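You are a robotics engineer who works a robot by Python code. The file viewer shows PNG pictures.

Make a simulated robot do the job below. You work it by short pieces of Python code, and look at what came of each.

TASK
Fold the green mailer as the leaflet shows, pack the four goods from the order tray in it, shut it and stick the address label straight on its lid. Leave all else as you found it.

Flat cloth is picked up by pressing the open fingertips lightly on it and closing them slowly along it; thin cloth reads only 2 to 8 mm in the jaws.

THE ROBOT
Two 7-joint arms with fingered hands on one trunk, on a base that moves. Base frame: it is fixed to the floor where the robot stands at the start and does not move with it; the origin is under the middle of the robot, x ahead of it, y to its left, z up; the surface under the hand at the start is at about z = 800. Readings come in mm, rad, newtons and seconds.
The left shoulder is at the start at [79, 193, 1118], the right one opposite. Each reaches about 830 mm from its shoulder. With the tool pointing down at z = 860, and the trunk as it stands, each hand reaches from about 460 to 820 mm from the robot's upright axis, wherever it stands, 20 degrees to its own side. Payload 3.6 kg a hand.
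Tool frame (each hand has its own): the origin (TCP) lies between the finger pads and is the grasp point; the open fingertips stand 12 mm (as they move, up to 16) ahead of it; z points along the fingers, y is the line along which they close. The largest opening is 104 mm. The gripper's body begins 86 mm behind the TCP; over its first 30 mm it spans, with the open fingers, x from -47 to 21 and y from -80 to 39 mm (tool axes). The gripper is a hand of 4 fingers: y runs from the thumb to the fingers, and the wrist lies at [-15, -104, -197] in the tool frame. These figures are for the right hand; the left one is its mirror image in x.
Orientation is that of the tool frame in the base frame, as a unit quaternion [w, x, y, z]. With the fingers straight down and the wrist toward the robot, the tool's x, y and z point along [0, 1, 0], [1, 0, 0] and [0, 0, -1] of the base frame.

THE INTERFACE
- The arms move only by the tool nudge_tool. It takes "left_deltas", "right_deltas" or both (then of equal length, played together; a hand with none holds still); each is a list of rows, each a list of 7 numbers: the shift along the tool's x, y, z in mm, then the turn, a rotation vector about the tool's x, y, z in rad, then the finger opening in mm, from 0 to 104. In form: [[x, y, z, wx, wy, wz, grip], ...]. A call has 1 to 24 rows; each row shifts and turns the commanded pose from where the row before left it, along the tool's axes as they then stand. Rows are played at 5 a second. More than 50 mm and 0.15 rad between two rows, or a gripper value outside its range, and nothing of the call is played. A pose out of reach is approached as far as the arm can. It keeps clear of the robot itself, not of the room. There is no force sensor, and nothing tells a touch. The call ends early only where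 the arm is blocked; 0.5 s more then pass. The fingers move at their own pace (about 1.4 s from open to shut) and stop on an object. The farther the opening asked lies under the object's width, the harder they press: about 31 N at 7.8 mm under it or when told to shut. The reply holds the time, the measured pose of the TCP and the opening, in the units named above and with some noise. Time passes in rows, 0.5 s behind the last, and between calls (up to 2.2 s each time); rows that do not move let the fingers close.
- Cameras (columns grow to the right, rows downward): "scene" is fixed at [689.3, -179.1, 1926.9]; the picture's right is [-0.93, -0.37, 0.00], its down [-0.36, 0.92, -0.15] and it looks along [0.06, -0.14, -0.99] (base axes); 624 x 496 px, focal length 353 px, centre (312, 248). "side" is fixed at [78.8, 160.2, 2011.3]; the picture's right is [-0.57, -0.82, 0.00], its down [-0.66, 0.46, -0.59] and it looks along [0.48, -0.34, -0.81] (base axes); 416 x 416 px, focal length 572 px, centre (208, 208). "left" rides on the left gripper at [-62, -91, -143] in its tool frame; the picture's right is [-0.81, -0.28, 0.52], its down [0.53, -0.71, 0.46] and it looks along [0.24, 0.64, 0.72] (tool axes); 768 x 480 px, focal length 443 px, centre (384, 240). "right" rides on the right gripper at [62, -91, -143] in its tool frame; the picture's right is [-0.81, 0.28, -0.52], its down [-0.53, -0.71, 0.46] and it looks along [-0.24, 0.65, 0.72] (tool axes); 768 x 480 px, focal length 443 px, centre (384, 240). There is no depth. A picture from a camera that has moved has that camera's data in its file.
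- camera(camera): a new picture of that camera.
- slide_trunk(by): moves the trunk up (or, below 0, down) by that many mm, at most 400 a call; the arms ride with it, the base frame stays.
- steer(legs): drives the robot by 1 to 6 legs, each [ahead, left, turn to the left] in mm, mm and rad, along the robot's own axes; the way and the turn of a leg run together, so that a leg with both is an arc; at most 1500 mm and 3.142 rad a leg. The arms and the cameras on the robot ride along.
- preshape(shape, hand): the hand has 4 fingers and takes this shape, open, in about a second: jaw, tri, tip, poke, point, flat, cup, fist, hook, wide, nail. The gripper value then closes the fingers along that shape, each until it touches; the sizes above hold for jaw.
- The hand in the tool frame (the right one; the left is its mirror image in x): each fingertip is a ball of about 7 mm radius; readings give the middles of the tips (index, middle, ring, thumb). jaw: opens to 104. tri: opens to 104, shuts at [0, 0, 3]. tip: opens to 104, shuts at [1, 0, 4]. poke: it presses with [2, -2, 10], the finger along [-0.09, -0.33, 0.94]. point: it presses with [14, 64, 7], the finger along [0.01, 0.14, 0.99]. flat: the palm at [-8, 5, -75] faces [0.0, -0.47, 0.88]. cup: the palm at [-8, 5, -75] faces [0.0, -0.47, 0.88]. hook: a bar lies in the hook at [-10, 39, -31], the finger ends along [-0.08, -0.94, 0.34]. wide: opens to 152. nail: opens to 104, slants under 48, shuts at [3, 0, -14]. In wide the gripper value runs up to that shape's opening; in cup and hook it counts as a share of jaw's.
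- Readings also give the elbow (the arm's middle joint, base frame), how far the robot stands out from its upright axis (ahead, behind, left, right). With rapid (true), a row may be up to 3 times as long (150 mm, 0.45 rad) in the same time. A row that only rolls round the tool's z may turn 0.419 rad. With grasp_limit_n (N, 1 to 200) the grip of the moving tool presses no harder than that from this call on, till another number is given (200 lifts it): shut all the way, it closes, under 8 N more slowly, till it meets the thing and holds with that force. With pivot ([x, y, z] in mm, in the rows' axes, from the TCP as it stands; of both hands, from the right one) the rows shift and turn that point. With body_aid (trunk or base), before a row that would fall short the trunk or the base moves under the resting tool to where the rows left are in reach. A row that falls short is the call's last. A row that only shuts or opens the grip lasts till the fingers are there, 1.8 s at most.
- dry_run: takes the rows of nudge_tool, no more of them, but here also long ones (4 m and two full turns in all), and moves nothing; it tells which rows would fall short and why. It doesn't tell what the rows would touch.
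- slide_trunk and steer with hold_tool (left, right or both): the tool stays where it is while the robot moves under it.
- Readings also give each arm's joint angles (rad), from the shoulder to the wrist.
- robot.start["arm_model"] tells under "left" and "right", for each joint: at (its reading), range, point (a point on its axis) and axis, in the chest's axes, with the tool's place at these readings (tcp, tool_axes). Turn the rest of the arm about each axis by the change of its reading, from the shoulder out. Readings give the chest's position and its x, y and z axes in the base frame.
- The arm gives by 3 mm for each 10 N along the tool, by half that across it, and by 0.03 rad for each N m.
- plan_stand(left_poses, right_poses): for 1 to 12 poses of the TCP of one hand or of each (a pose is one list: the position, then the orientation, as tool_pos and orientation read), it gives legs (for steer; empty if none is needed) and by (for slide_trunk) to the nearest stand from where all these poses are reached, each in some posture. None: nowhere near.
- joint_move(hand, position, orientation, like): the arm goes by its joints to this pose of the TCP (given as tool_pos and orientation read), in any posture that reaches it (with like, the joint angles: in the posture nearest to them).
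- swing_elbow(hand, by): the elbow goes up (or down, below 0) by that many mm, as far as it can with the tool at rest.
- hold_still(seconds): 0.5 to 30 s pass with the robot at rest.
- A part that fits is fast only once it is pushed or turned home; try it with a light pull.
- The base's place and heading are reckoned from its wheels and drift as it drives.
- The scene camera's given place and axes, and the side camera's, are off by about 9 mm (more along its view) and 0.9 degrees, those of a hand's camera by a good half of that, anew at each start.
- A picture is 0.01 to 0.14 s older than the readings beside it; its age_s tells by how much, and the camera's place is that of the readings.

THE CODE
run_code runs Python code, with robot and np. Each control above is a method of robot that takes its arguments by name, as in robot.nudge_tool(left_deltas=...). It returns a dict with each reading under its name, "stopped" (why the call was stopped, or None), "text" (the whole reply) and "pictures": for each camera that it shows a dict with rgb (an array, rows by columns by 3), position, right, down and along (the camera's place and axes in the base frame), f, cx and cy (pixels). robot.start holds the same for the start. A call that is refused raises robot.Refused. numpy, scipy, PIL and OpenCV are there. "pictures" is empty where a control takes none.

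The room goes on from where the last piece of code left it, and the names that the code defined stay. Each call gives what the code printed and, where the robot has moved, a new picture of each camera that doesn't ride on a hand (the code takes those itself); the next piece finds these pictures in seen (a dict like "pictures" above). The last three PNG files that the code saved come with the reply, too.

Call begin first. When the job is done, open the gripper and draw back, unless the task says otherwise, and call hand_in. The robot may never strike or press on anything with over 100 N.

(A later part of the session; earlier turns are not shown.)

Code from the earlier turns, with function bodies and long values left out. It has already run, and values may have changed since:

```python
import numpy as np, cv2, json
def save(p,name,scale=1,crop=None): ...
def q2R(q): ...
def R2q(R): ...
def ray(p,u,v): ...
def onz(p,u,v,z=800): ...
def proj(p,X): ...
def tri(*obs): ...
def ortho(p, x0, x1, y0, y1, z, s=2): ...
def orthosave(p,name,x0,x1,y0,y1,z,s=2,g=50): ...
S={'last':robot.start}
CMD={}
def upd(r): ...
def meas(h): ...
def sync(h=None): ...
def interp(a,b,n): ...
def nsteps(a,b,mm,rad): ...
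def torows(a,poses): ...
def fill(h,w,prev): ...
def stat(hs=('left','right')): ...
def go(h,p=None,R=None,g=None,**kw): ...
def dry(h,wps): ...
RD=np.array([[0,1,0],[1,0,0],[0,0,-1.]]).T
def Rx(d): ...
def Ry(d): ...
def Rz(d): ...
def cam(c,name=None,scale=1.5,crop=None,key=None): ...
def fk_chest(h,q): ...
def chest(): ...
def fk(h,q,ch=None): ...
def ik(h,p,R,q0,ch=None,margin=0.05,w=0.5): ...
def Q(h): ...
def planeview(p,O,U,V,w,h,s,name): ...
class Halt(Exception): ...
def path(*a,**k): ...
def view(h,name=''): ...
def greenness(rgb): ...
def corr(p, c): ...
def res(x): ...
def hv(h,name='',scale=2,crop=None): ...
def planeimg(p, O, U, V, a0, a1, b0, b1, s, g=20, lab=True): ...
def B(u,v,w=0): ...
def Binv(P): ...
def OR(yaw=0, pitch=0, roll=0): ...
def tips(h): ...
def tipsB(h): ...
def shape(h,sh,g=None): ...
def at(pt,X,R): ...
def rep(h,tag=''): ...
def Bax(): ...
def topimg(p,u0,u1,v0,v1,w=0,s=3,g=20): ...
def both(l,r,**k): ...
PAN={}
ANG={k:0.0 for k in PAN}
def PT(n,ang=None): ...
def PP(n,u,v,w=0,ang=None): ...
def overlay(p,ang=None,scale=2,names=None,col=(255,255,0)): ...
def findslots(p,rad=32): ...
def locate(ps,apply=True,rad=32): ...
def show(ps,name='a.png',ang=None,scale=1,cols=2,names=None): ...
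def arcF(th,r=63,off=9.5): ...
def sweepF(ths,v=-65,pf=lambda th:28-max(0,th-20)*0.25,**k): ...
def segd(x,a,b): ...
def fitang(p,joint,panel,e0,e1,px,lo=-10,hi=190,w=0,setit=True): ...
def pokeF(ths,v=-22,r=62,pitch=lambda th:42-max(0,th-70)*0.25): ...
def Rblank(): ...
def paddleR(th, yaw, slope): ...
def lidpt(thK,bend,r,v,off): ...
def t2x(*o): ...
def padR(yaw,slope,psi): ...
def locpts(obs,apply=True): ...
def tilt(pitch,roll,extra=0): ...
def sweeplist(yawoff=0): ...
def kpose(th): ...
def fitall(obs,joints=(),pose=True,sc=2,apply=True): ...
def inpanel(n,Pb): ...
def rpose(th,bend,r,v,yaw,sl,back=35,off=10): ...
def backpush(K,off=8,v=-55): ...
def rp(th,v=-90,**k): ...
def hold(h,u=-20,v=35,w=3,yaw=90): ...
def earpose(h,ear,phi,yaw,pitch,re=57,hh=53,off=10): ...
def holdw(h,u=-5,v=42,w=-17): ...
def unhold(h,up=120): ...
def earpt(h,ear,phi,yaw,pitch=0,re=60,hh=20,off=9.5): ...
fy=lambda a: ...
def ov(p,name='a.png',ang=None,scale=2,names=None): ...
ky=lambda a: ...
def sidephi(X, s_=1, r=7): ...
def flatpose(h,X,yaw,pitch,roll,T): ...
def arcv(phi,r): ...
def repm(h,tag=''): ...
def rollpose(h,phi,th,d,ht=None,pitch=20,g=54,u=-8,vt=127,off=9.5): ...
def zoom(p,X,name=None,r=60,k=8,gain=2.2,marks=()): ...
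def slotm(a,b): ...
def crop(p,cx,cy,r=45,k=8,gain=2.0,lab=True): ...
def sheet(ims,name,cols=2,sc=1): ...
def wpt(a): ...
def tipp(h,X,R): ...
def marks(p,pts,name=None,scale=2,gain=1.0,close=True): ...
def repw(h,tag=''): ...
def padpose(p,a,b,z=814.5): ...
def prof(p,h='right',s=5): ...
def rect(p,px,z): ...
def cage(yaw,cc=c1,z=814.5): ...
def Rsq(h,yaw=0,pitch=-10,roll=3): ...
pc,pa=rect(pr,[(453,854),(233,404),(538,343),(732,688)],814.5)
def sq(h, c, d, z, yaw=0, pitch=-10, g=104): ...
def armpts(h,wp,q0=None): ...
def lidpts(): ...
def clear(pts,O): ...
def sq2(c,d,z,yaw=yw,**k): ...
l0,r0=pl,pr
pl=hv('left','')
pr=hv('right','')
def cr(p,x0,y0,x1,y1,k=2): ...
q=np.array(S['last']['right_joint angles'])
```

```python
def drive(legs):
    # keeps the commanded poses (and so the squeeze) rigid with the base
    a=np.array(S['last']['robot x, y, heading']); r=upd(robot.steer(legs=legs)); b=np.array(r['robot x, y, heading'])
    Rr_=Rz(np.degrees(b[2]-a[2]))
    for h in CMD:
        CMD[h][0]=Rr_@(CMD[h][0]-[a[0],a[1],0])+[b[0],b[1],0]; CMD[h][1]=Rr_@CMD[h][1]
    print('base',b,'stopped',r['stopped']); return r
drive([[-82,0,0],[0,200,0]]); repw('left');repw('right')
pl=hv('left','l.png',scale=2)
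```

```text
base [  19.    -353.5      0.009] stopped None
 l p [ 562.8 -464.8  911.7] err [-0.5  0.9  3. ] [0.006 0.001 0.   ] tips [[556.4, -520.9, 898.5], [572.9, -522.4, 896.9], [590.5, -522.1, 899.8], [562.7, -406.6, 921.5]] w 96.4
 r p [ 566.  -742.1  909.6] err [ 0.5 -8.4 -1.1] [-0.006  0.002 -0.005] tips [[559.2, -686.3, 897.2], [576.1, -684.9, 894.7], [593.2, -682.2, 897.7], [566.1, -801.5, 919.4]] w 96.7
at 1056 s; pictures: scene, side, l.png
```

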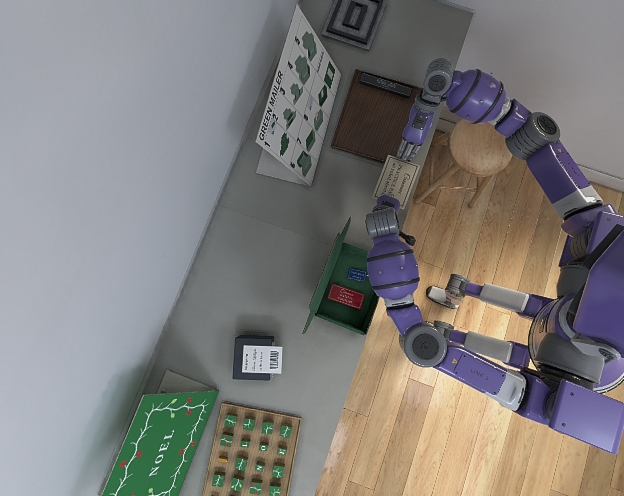

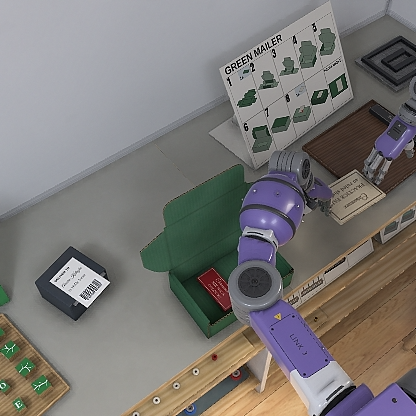

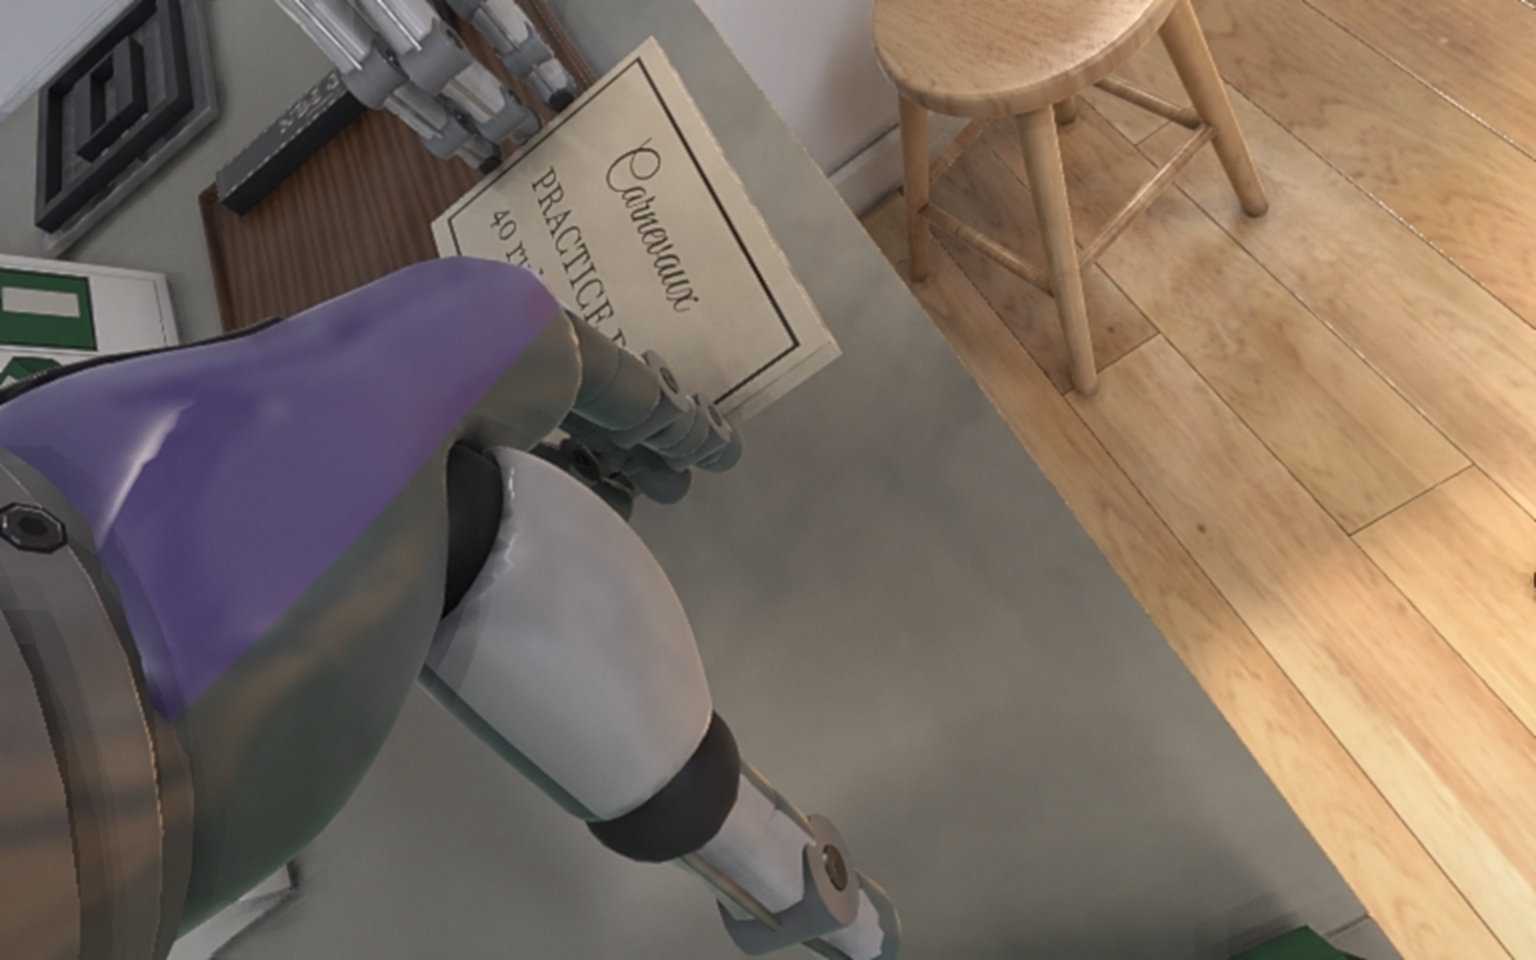

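```python
drive([[2,346,0]]); repw('left');repw('right')
pl=hv('left',''); ov(pl,'l.png',names=['base','F','K','SL','SR','DL','DR','IL','IR'])
```

```text
base [5.6   2.8   0.011] stopped None
 l p [ 558.6 -107.3  912.4] err [8.5 1.1 3.7] [0.006 0.001 0.   ] tips [[552.3, -163.4, 899.2], [568.8, -164.9, 897.6], [586.4, -164.6, 900.5], [558.4, -49.1, 922.2]] w 96.4
 r p [ 561.7 -383.6  910.3] err [ 8.9 -7.3 -0.4] [-0.006  0.002 -0.005] tips [[554.8, -327.8, 897.9], [571.6, -326.1, 894.7], [588.8, -323.7, 898.4], [561.9, -443.0, 920.1]] w 97.4
at 1071 s; pictures: scene, side, l.png
```

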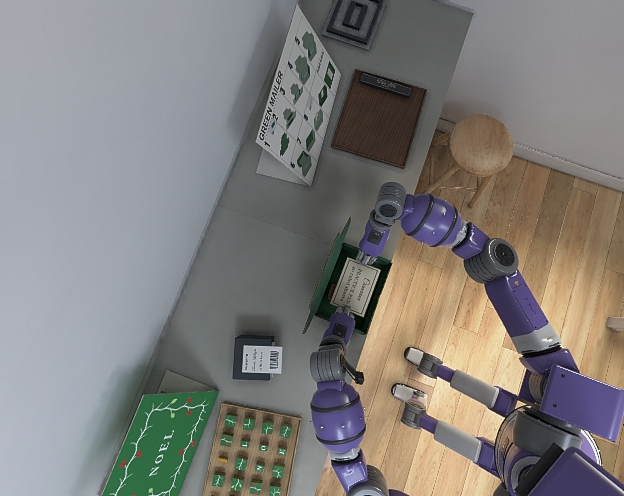

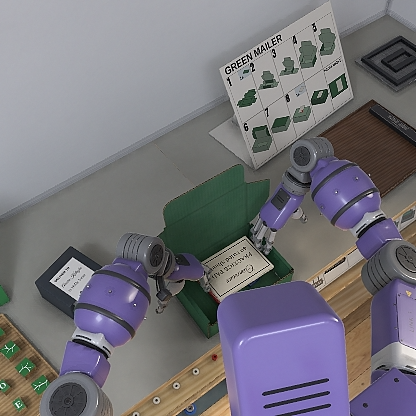

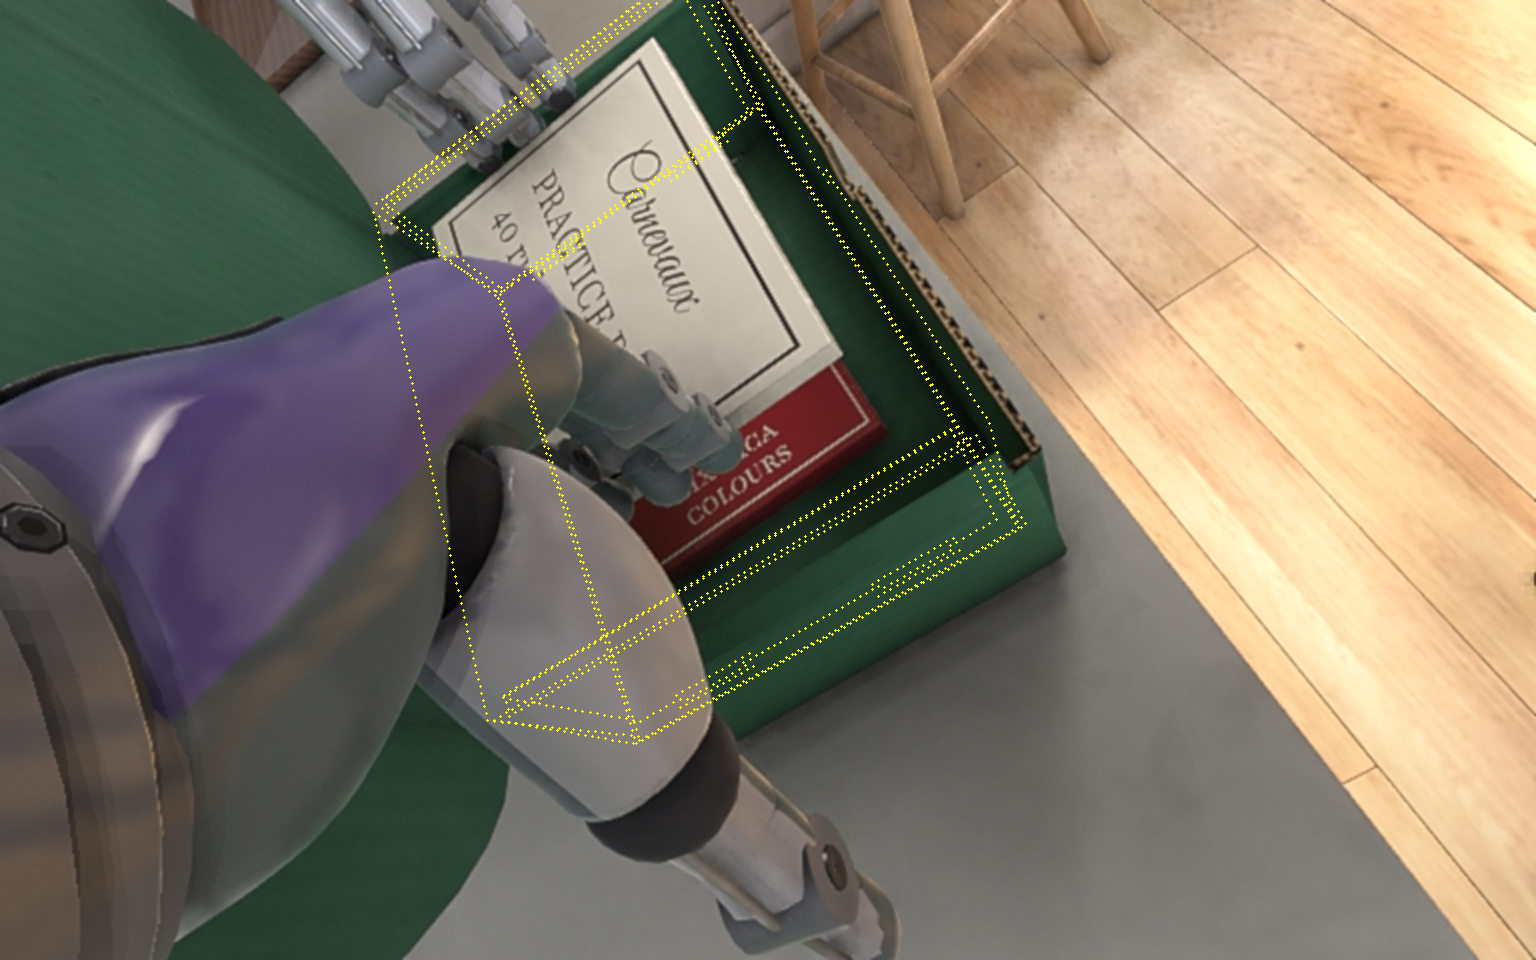

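```python
for n in PAN: print(n,PAN[n][:3] if n not in('base',) else '',np.round(PAN[n][3],1).tolist() if len(PAN[n][3])<7 else len(PAN[n][3]))
print(ANG); print(S['last']['chest position'],S['last']['chest axes'])
print(onz(pl,1066/2,552/2,800),onz(pl,740/2,735/2,800),onz(pl,1037/2,457/2,876),onz(pl,853/2,190/2,872),onz(pl,728/2,2/2,876),onz(pl,392/2,228/2,879))
sheet([crop(pl,505,250,60,7,1.6),crop(pl,210,110,60,7,1.6)],'a.png')
```

```text
base  [[-76.4, -117.5], [76.4, -117.5], [76.4, 117.5], [-76.4, 117.5]]
F ('base', (-76.4, 0), (0, 1, 0)) 8
K ('base', (76.4, 0), (0, -1, 0)) [[76.4, -115.0], [149.2, -115.0], [149.2, 115.0], [76.4, 115.0]]
lid ('K', (149.2, 0), (0, -1, 0)) [[149.2, -107.5], [298.6, -107.5], [298.6, 107.5], [149.2, 107.5]]
T ('lid', (298.6, 0), (0, -1, 0)) 8
eFL ('F', (0, 115), (1, 0, 0)) [[-78.5, 115.0], [-79.0, 184.0], [-82.0, 187.0], [-131.0, 187.0], [-143.5, 162.0], [-147.0, 115.0]]
eKL ('K', (0, 115), (1, 0, 0)) [[78.5, 115.0], [79.0, 184.0], [82.0, 187.0], [131.0, 187.0], [143.5, 162.0], [147.0, 115.0]]
wL ('lid', (0, 107.5), (1, 0, 0)) 7
SL ('base', (0, 117.5), (1, 0, 0)) [[-78.0, 117.5], [-78.0, 191.3], [78.0, 191.3], [78.0, 117.5]]
DL ('SL', (0, 191.3), (1, 0, 0)) [[-73.5, 191.3], [-73.5, 198.0], [73.5, 198.0], [73.5, 191.3]]
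IL ('DL', (0, 198), (1, 0, 0)) 12
eFR ('F', (0, -115), (-1, 0, 0)) [[-78.5, -115.0], [-79.0, -184.0], [-82.0, -187.0], [-131.0, -187.0], [-143.5, -162.0], [-147.0, -115.0]]
eKR ('K', (0, -115), (-1, 0, 0)) [[78.5, -115.0], [79.0, -184.0], [82.0, -187.0], [131.0, -187.0], [143.5, -162.0], [147.0, -115.0]]
wR ('lid', (0, -107.5), (-1, 0, 0)) 7
SR ('base', (0, -117.5), (-1, 0, 0)) [[-78.0, -117.5], [-78.0, -191.3], [78.0, -191.3], [78.0, -117.5]]
DR ('SR', (0, -191.3), (-1, 0, 0)) [[-73.5, -191.3], [-73.5, -198.0], [73.5, -198.0], [73.5, -191.3]]
IR ('DR', (0, -198), (-1, 0, 0)) 12
{'base': 0.0, 'F': np.float64(84.44703448390038), 'K': 85.5, 'lid': -4, 'T': 0, 'eFL': 90, 'eKL': 90, 'wL': np.float64(1.1108814062823194), 'SL': 90, 'DL': 90, 'IL': 90, 'eFR': 90, 'eKR': 90, 'wR': 3, 'SR': 90, 'DR': 90, 'IR': 90}
[71.2, 4.3, 1138.3] [[0.8579, 0.0111, -0.5137], [-0.0133, 0.9999, -0.0007], [0.5136, 0.0074, 0.858]]
[ 489.043 -126.481  800.   ] [ 612.939 -125.368  800.   ] [ 485.743 -127.035  876.   ] [ 487.023 -235.129  872.   ] [ 487.56  -340.224  876.   ] [ 644.15  -349.217  879.   ]
at 1071 s; pictures: a.png
```

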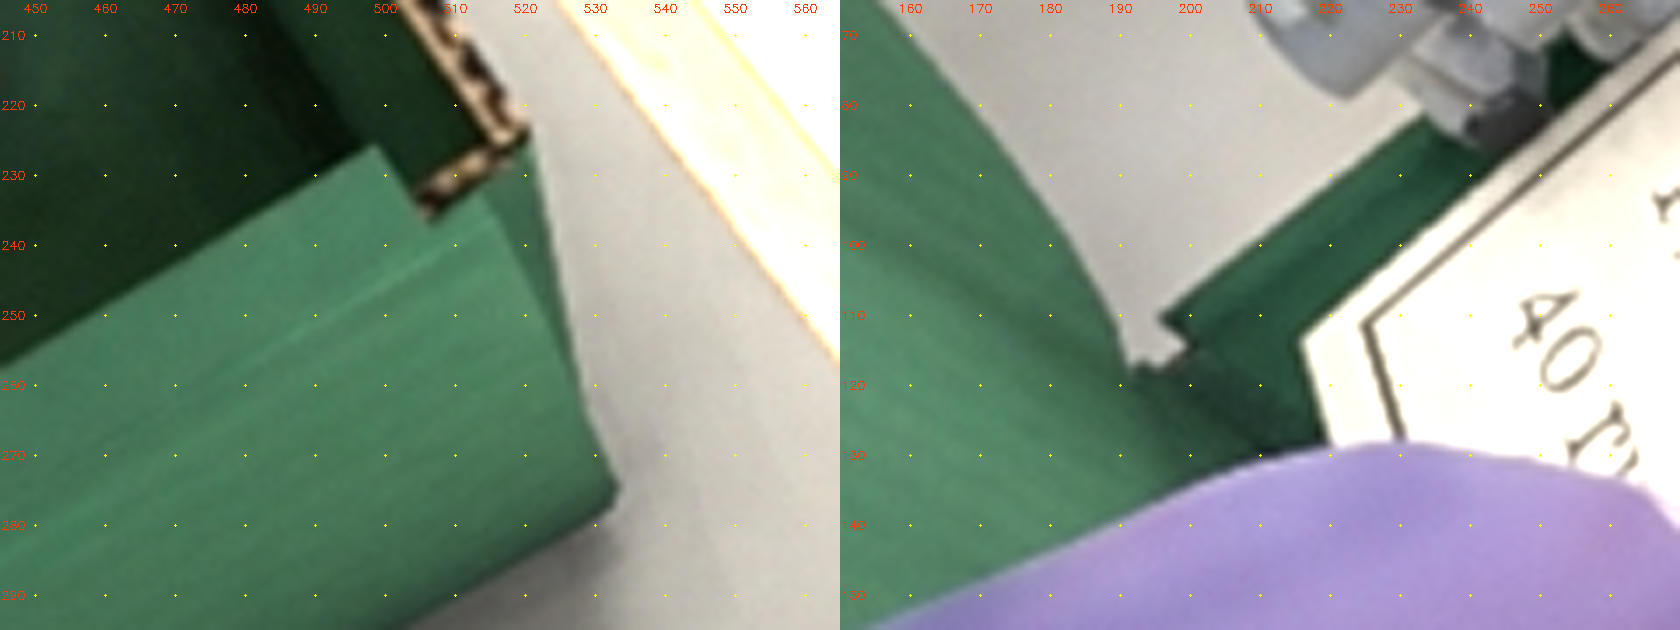

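```python
print(onz(pl,196,110,879))
fitall([(pl,(1066,552),'base',(-78,119,-2)),(pl,(1040,449),'F',(-149.2,116.5,-1.5)),(pl,(392,220),'DR',(73.5,-190,-1.5)),(pl,(997,451),'DL',(-73.5,199.5,-1.5))])
for h in CMD: CMD[h][0]=CMD[h][0]+[8,-3,0]
def both(d,**k): return path(L=[(CMD['left'][0]+d,CMD['left'][1],None)],Rr=[(CMD['right'][0]+d,CMD['right'][1],None)],quiet=True,**k)
cpad=(tips('left')[1]+tips('right')[1])/2-[2,0,0]; print(Binv(cpad))
d=B(0,0)-cpad; d[2]=0; print(d)
both(d+[0,0,-10],mm=3,tol=12); both(np.array([0,0,-52.]),mm=4,tol=12); rep('left');rep('right')
pl=hv('left','l.png'); pr=hv('right','r.png')
```

```text
[ 643.289 -353.416  879.   ]
pose [ 569.9 -242.5] 1.39 {} res [ 1.  1.  3.  1. -1. -1. -3. -1.]
[-1.734 -2.915 93.135]
[1.663 2.956 0.   ]
 l err [0.8 3.3 3.5] [0.008 0.001 0.   ] idx [-13.6  81.7  33.8] thumb [ -4.7 195.8  57.1] w 96.4
 r err [ 0.1 -6.5 -0.6] [-0.006  0.002 -0.005] idx [-16.2 -84.2  32.7] thumb [ -11.9 -199.5   54.9] w 97.5
at 1079 s; pictures: scene, side, l.png, r.png
```

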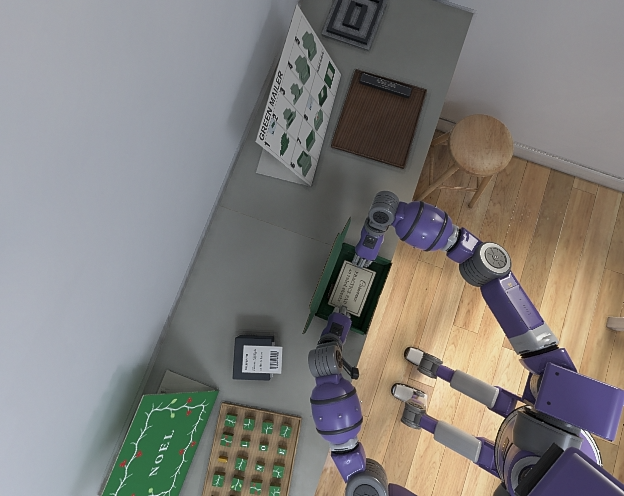

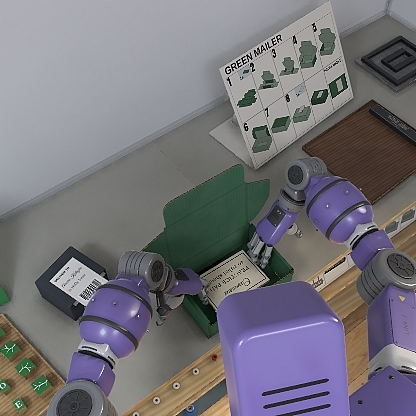

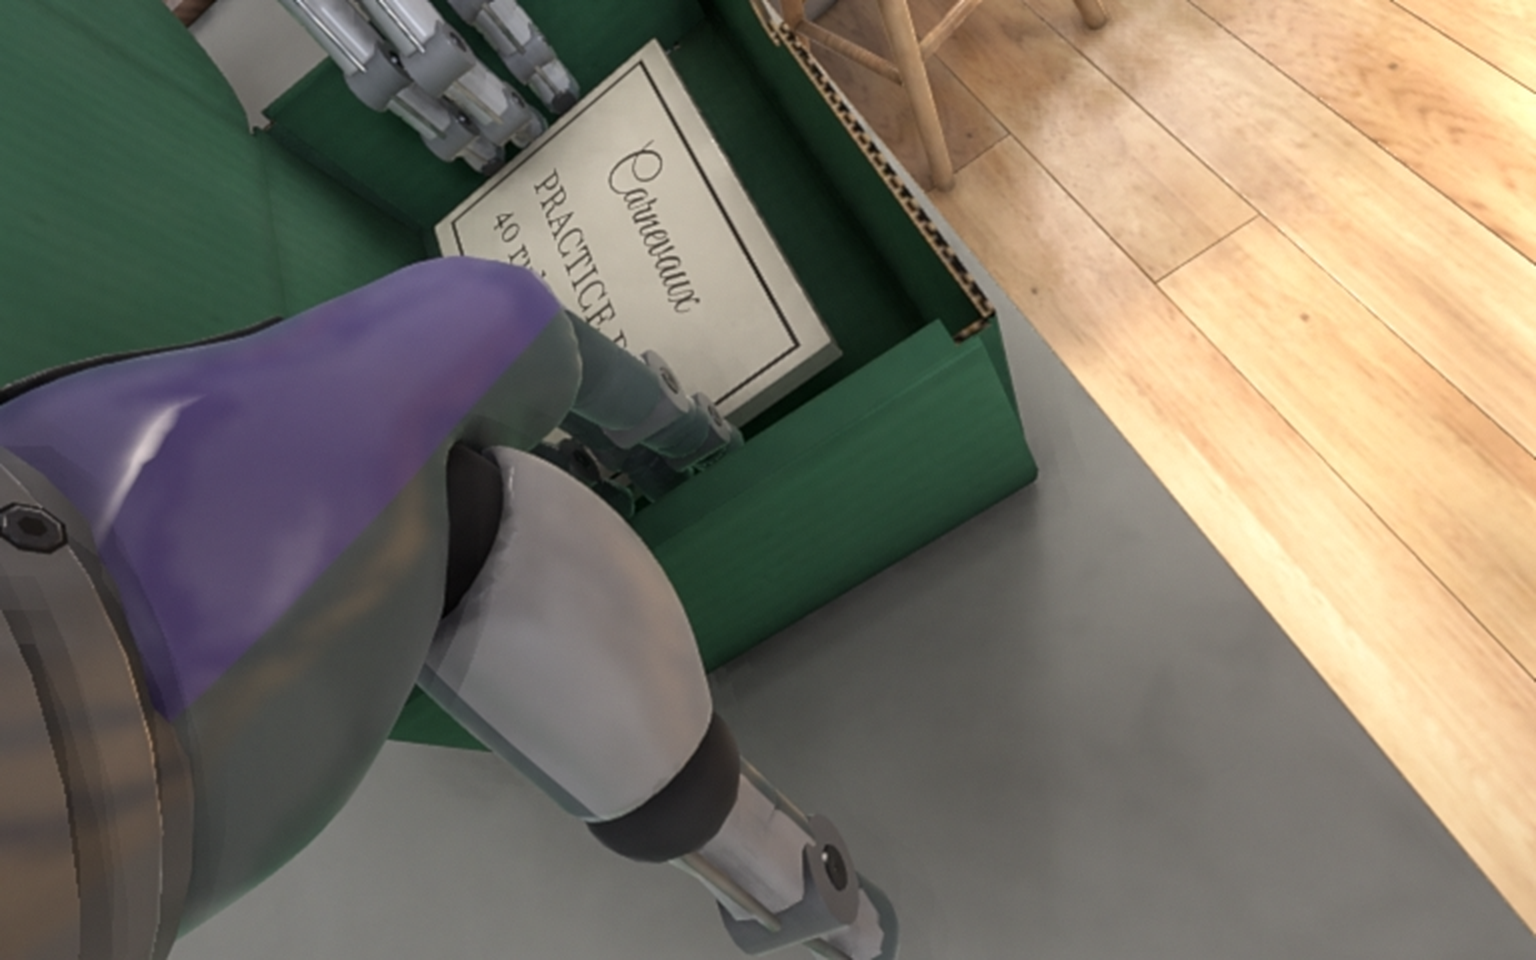

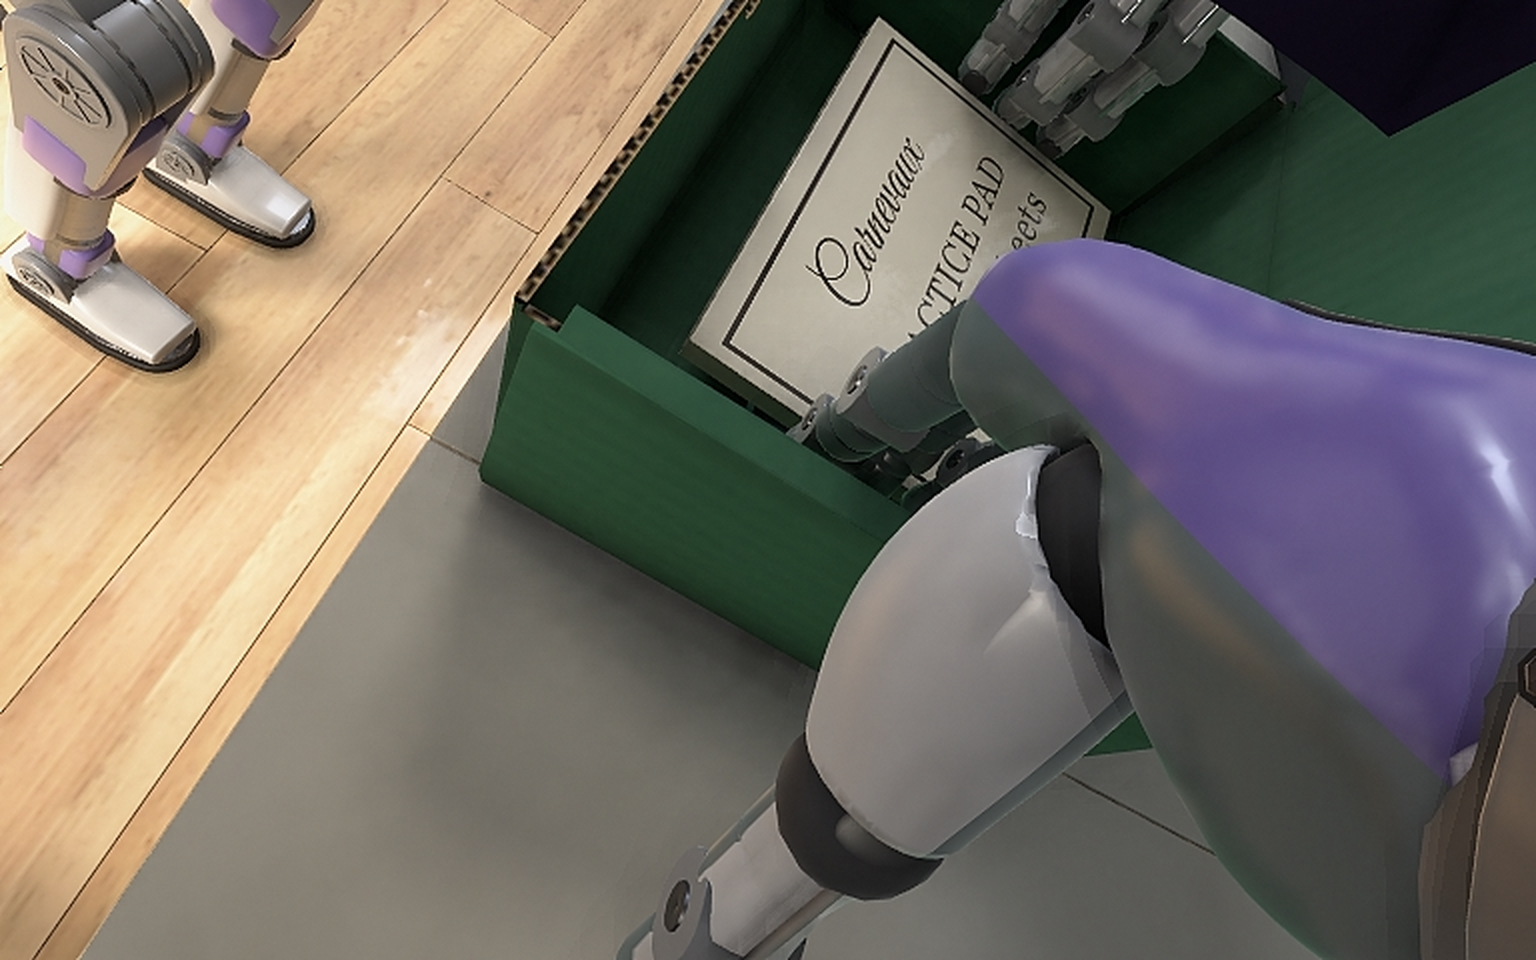

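```python
both(np.array([0,0,-10.]),mm=2,tol=12); rep('left');rep('right')
path(L=[(CMD['left'][0]+[0,7.5,0],CMD['left'][1],None)],Rr=[(CMD['right'][0]+[0,-7.5,0],CMD['right'][1],None)],quiet=True,mm=2,tol=12); rep('left');rep('right')
both(np.array([0,0,15.]),mm=5,tol=12); both(np.array([0,0,65.]),mm=20); rep('left');rep('right')
pl=hv('left','l.png')
```

```text
l err [-0.8  3.2  6.2] [-0.01  -0.005  0.002] idx [-15.   81.4  27.5] thumb [ -6.5 195.9  48.8] w 96.6
 r err [-0.5 -3.9  2.9] [ 0.008 -0.002 -0.005] idx [-16.7 -81.4  27. ] thumb [ -12.4 -197.1   47.6] w 97.6
 l err [-1.  -0.3  4.2] [-0.    -0.001 -0.002] idx [-15.4  85.5  25. ] thumb [ -6.4 199.8  47.3] w 96.5
 r err [ 1.7 -1.6  1.4] [ 0.005  0.001 -0.001] idx [-14.8 -86.7  25.3] thumb [ -10.1 -202.3   46.3] w 97.6
 l err [-1.8  0.5  3.6] [-0.    -0.001 -0.002] idx [-16.2  86.3 104.4] thumb [ -7.1 200.6 126.7] w 96.5
 r err [ 1.  -1.2  0.4] [ 0.004  0.001 -0.003] idx [-15.4 -86.3 104.3] thumb [ -10.9 -201.9  125.3] w 97.4
at 1087 s; pictures: scene, side, l.png
```

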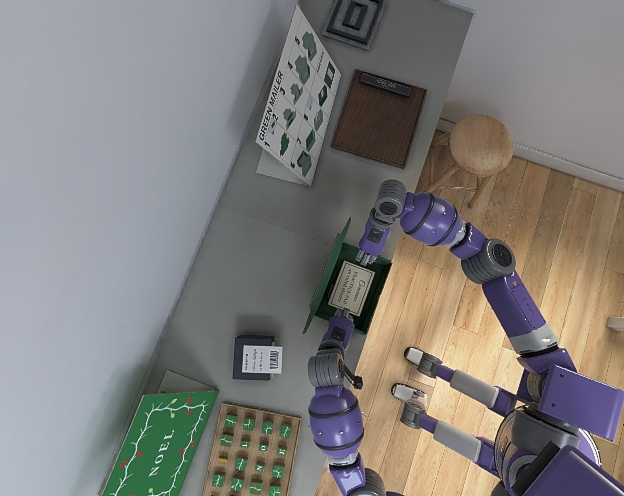

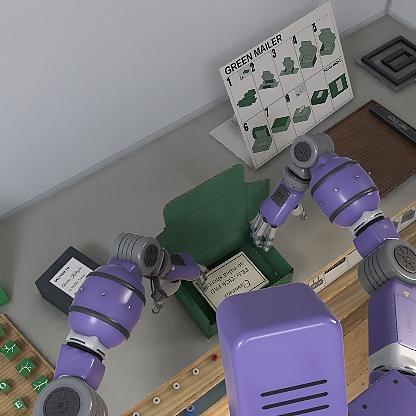

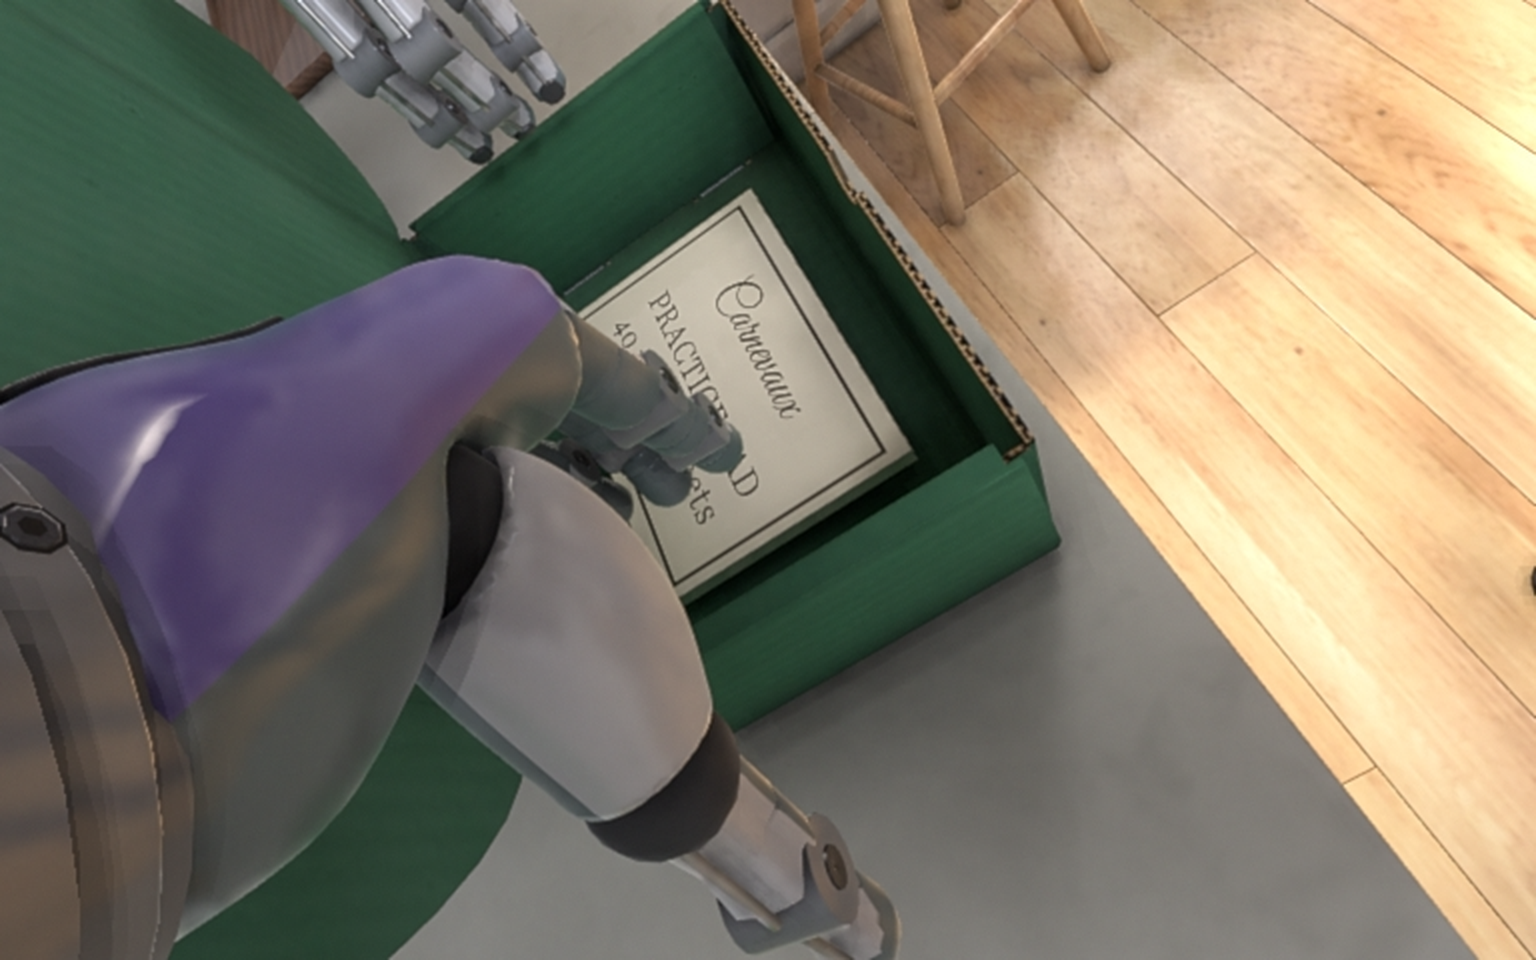

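```python
both(np.array([0,0,25.]))
path(L=[(np.array([500,100,980.]),Rz(-40)@RD,80)],Rr=[(np.array([510,-330,960.]),Rz(50)@RD,80)],quiet=True); stat()
drive([[0,-400,0],[90,-150,0]]); sync(); stat()
print(S['last']['stands out'])
```

```text
left pos [497.4 100.2 985.3] err [-2.6  0.2  5.3] rot err [ 0.001  0.003 -0.002] w 79.7 jaw elbow [292.3, 430.5, 1137.8] q [2.142, 0.93, -1.419, 2.115, 1.368, -1.141, 0.527]
right pos [ 509.9 -332.   960.6] err [-0.1 -2.   0.6] rot err [ 0.006 -0.006 -0.002] w 81.2 jaw elbow [176.0, -487.3, 1098.2] q [1.506, 1.356, -0.768, 1.744, 1.815, -1.23, -0.552]
base [ 107.1   -545.1      0.015] stopped None
left pos [ 591.6 -446.8  985. ] err [0. 0. 0.] rot err [0. 0. 0.] w 79.7 jaw elbow [385.5, -116.6, 1137.7] q [2.143, 0.93, -1.419, 2.114, 1.372, -1.143, 0.524]
right pos [ 606.2 -879.1  960.1] err [0. 0. 0.] rot err [0. 0. 0.] w 81.2 jaw elbow [276.9, -1036.6, 1094.3] q [1.506, 1.354, -0.768, 1.74, 1.819, -1.234, -0.555]
[566.0, 270.0, 491.0, 562.0]
at 1098 s; pictures: scene, side
```

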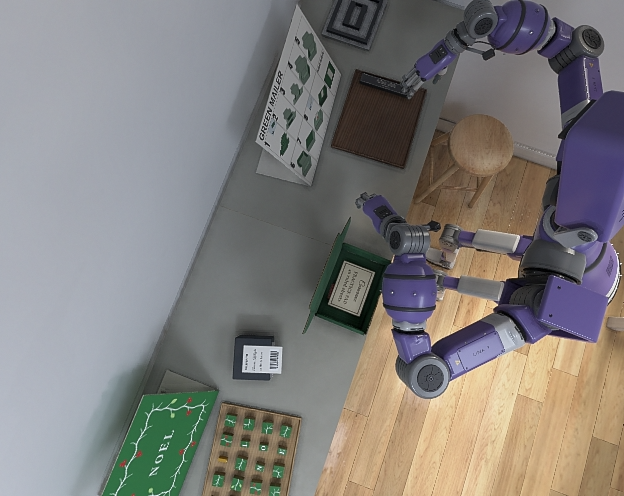

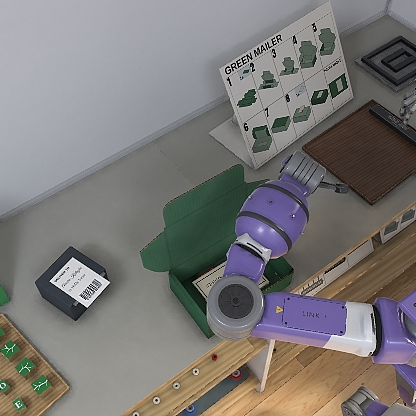

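```python
go('left',[530,-420,985],quiet=True)
go('right',[700,-1030,915],Rz(50)@RD,60,quiet=True); stat()
pr=hv('right','r.png')
```

```text
left pos [ 530.  -418.6  983.3] err [ 0.   1.4 -1.7] rot err [0. 0. 0.] w 79.7 jaw elbow [339.2, -83.5, 1135.8] q [2.133, 1.117, -1.377, 2.351, 1.389, -1.162, 0.578]
right pos [  697.7 -1027.8   915.6] err [-2.3  2.2  0.6] rot err [ 0.005 -0.004  0.004] w 60.3 jaw elbow [397.3, -966.7, 1092.4] q [1.847, 0.906, -0.789, 0.518, 1.627, -1.539, -1.319]
at 1101 s; pictures: scene, side, r.png
```

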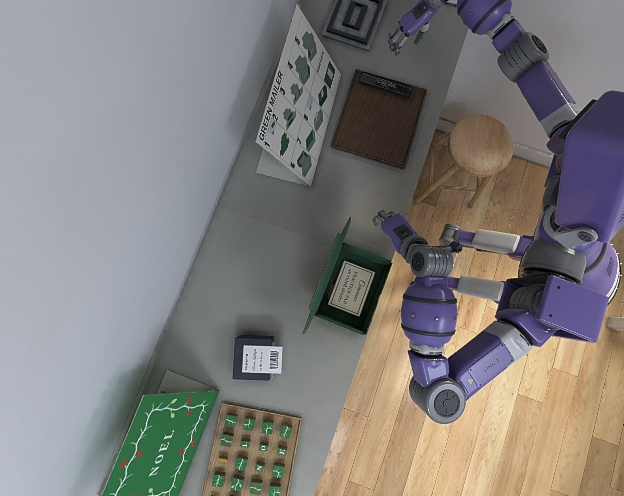

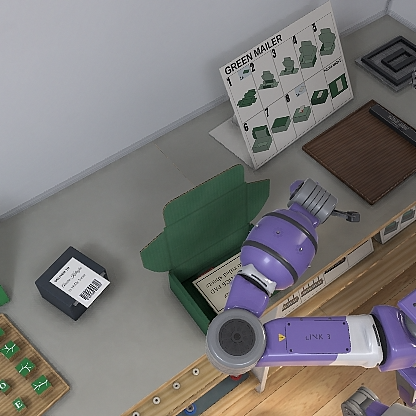

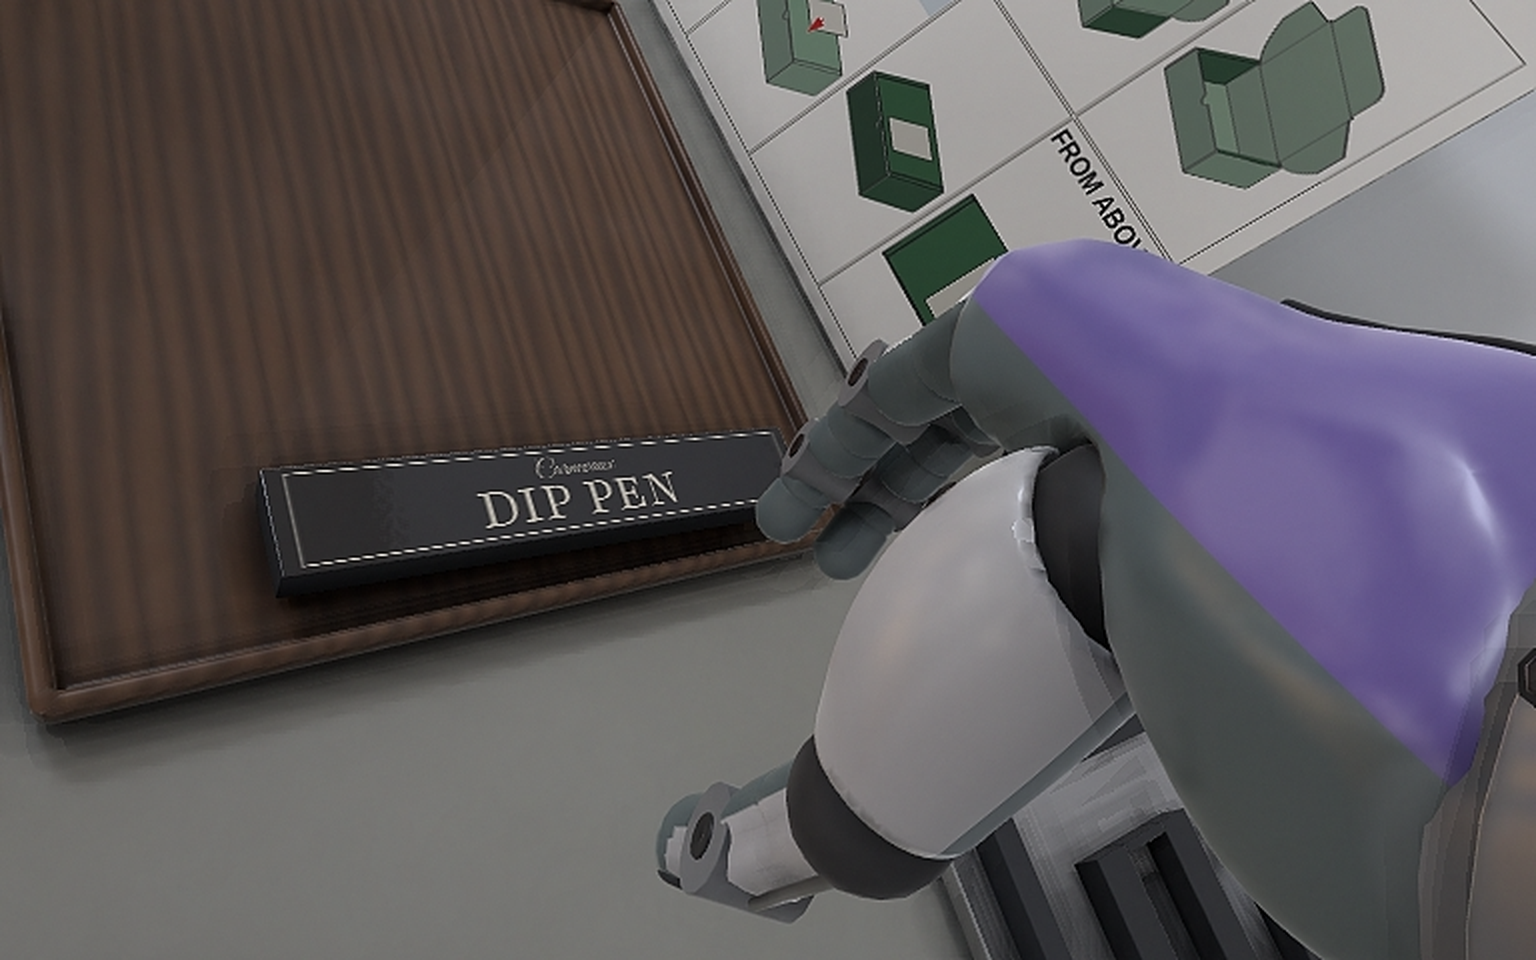

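```python
pa_=pr
go('right',[660,-985,905],Rz(70)@RD,60,quiet=True)
pr=hv('right','r.png')
for z in (820,824,828):
    print(z,[onz(pa_,a/2,b/2,z)[:2].round(1).tolist() for a,b in [(260,469),(281,575),(781,428),(640,531)]])
print('rim',[onz(pa_,a/2,b/2,813.5)[:2].round(1).tolist() for a,b in [(58,690),(400,613),(700,552),(35,712),(618,2)]])
print('bottom',onz(pa_,277/2,598/2,806.5))
```

```text
820 [[624.3, -931.2], [626.1, -962.1], [804.0, -920.2], [730.7, -958.6]]
824 [[623.8, -933.3], [625.6, -963.7], [800.4, -922.5], [728.3, -960.2]]
828 [[623.2, -935.4], [625.0, -965.3], [796.9, -924.8], [726.0, -961.9]]
rim [[580.8, -981.9], [654.6, -974.0], [755.0, -965.7], [576.7, -986.1], [803.9, -672.9]]
bottom [ 626.47  -963.124  806.5  ]
at 1102 s; pictures: scene, side, r.png
```

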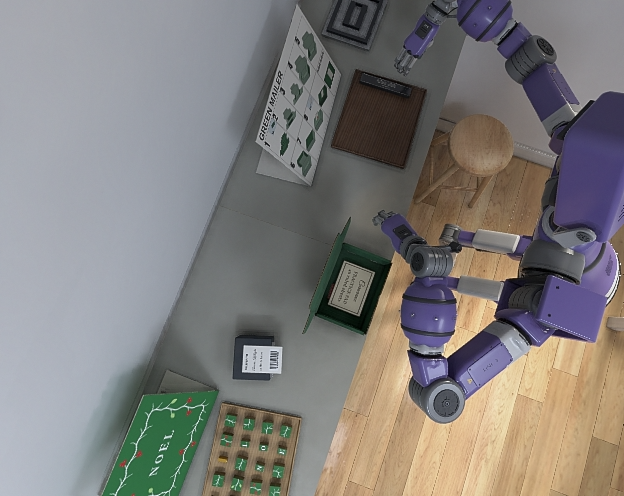

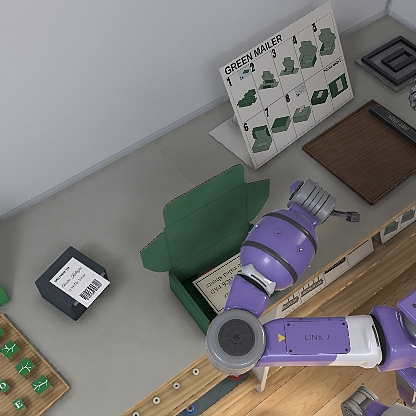

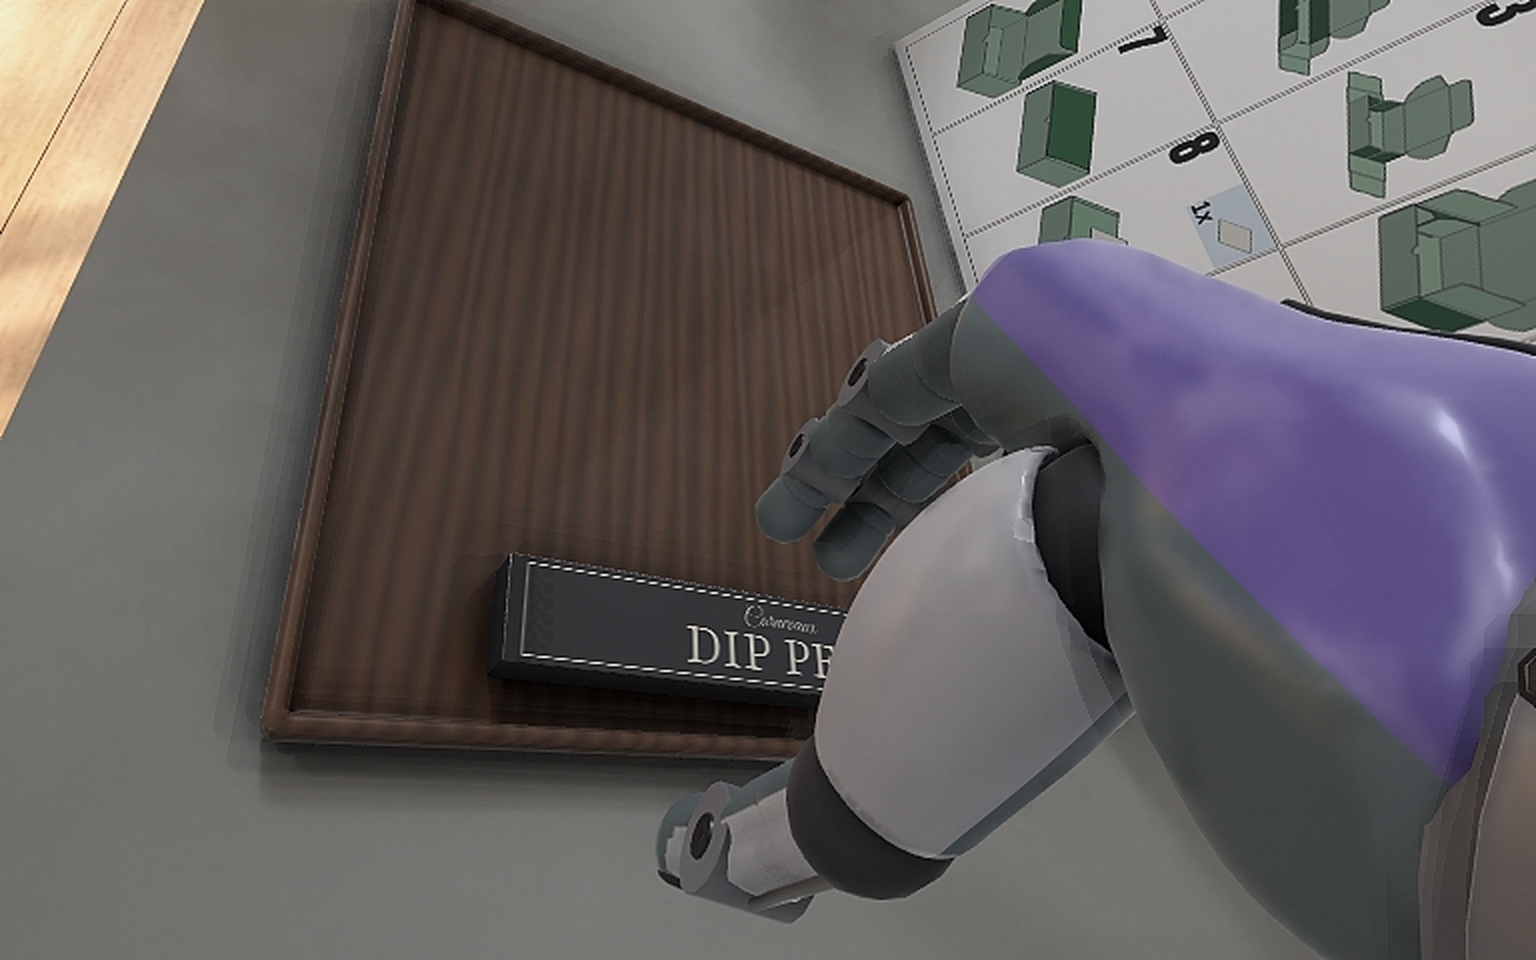

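```python
print(t2x((pa_,260,469),(pr,512,553)),t2x((pa_,281,575),(pr,502,661)),t2x((pa_,277,598),(pr,488,677)),t2x((pa_,58,690),(pr,288,712)),t2x((pa_,618,2),(pr,908,195)))
print('rim',[onz(pr,a/2,b/2,813.5)[:2].round(1).tolist() for a,b in [(288,712),(550,720),(800,735),(262,733),(908,195),(403,0)]])
print([onz(pr,a/2,b/2,821)[:2].round(1).tolist() for a,b in [(512,553),(502,661),(845,608),(820,692)]])
sheet([crop(pr,255,310,50,8,2.5),crop(pa_,140,270,50,8,2.5)],'a.png')
```

```text
(array([ 624.5, -930.4,  818.4]), np.float64(0.0)) (array([ 625.6, -963.6,  822.8]), np.float64(0.8)) (array([ 626.7, -962.6,  804.6]), np.float64(0.3)) (array([ 580. , -978. ,  799.8]), np.float64(0.8)) (array([ 822.9, -637.4,  792.2]), np.float64(1.2))
rim [[579.3, -982.1], [643.1, -974.8], [724.7, -967.8], [575.2, -987.7], [802.9, -669.0], [550.9, -707.5]]
[[623.9, -931.7], [625.8, -963.4], [739.8, -923.7], [727.9, -955.4]]
at 1102 s; pictures: a.png
```

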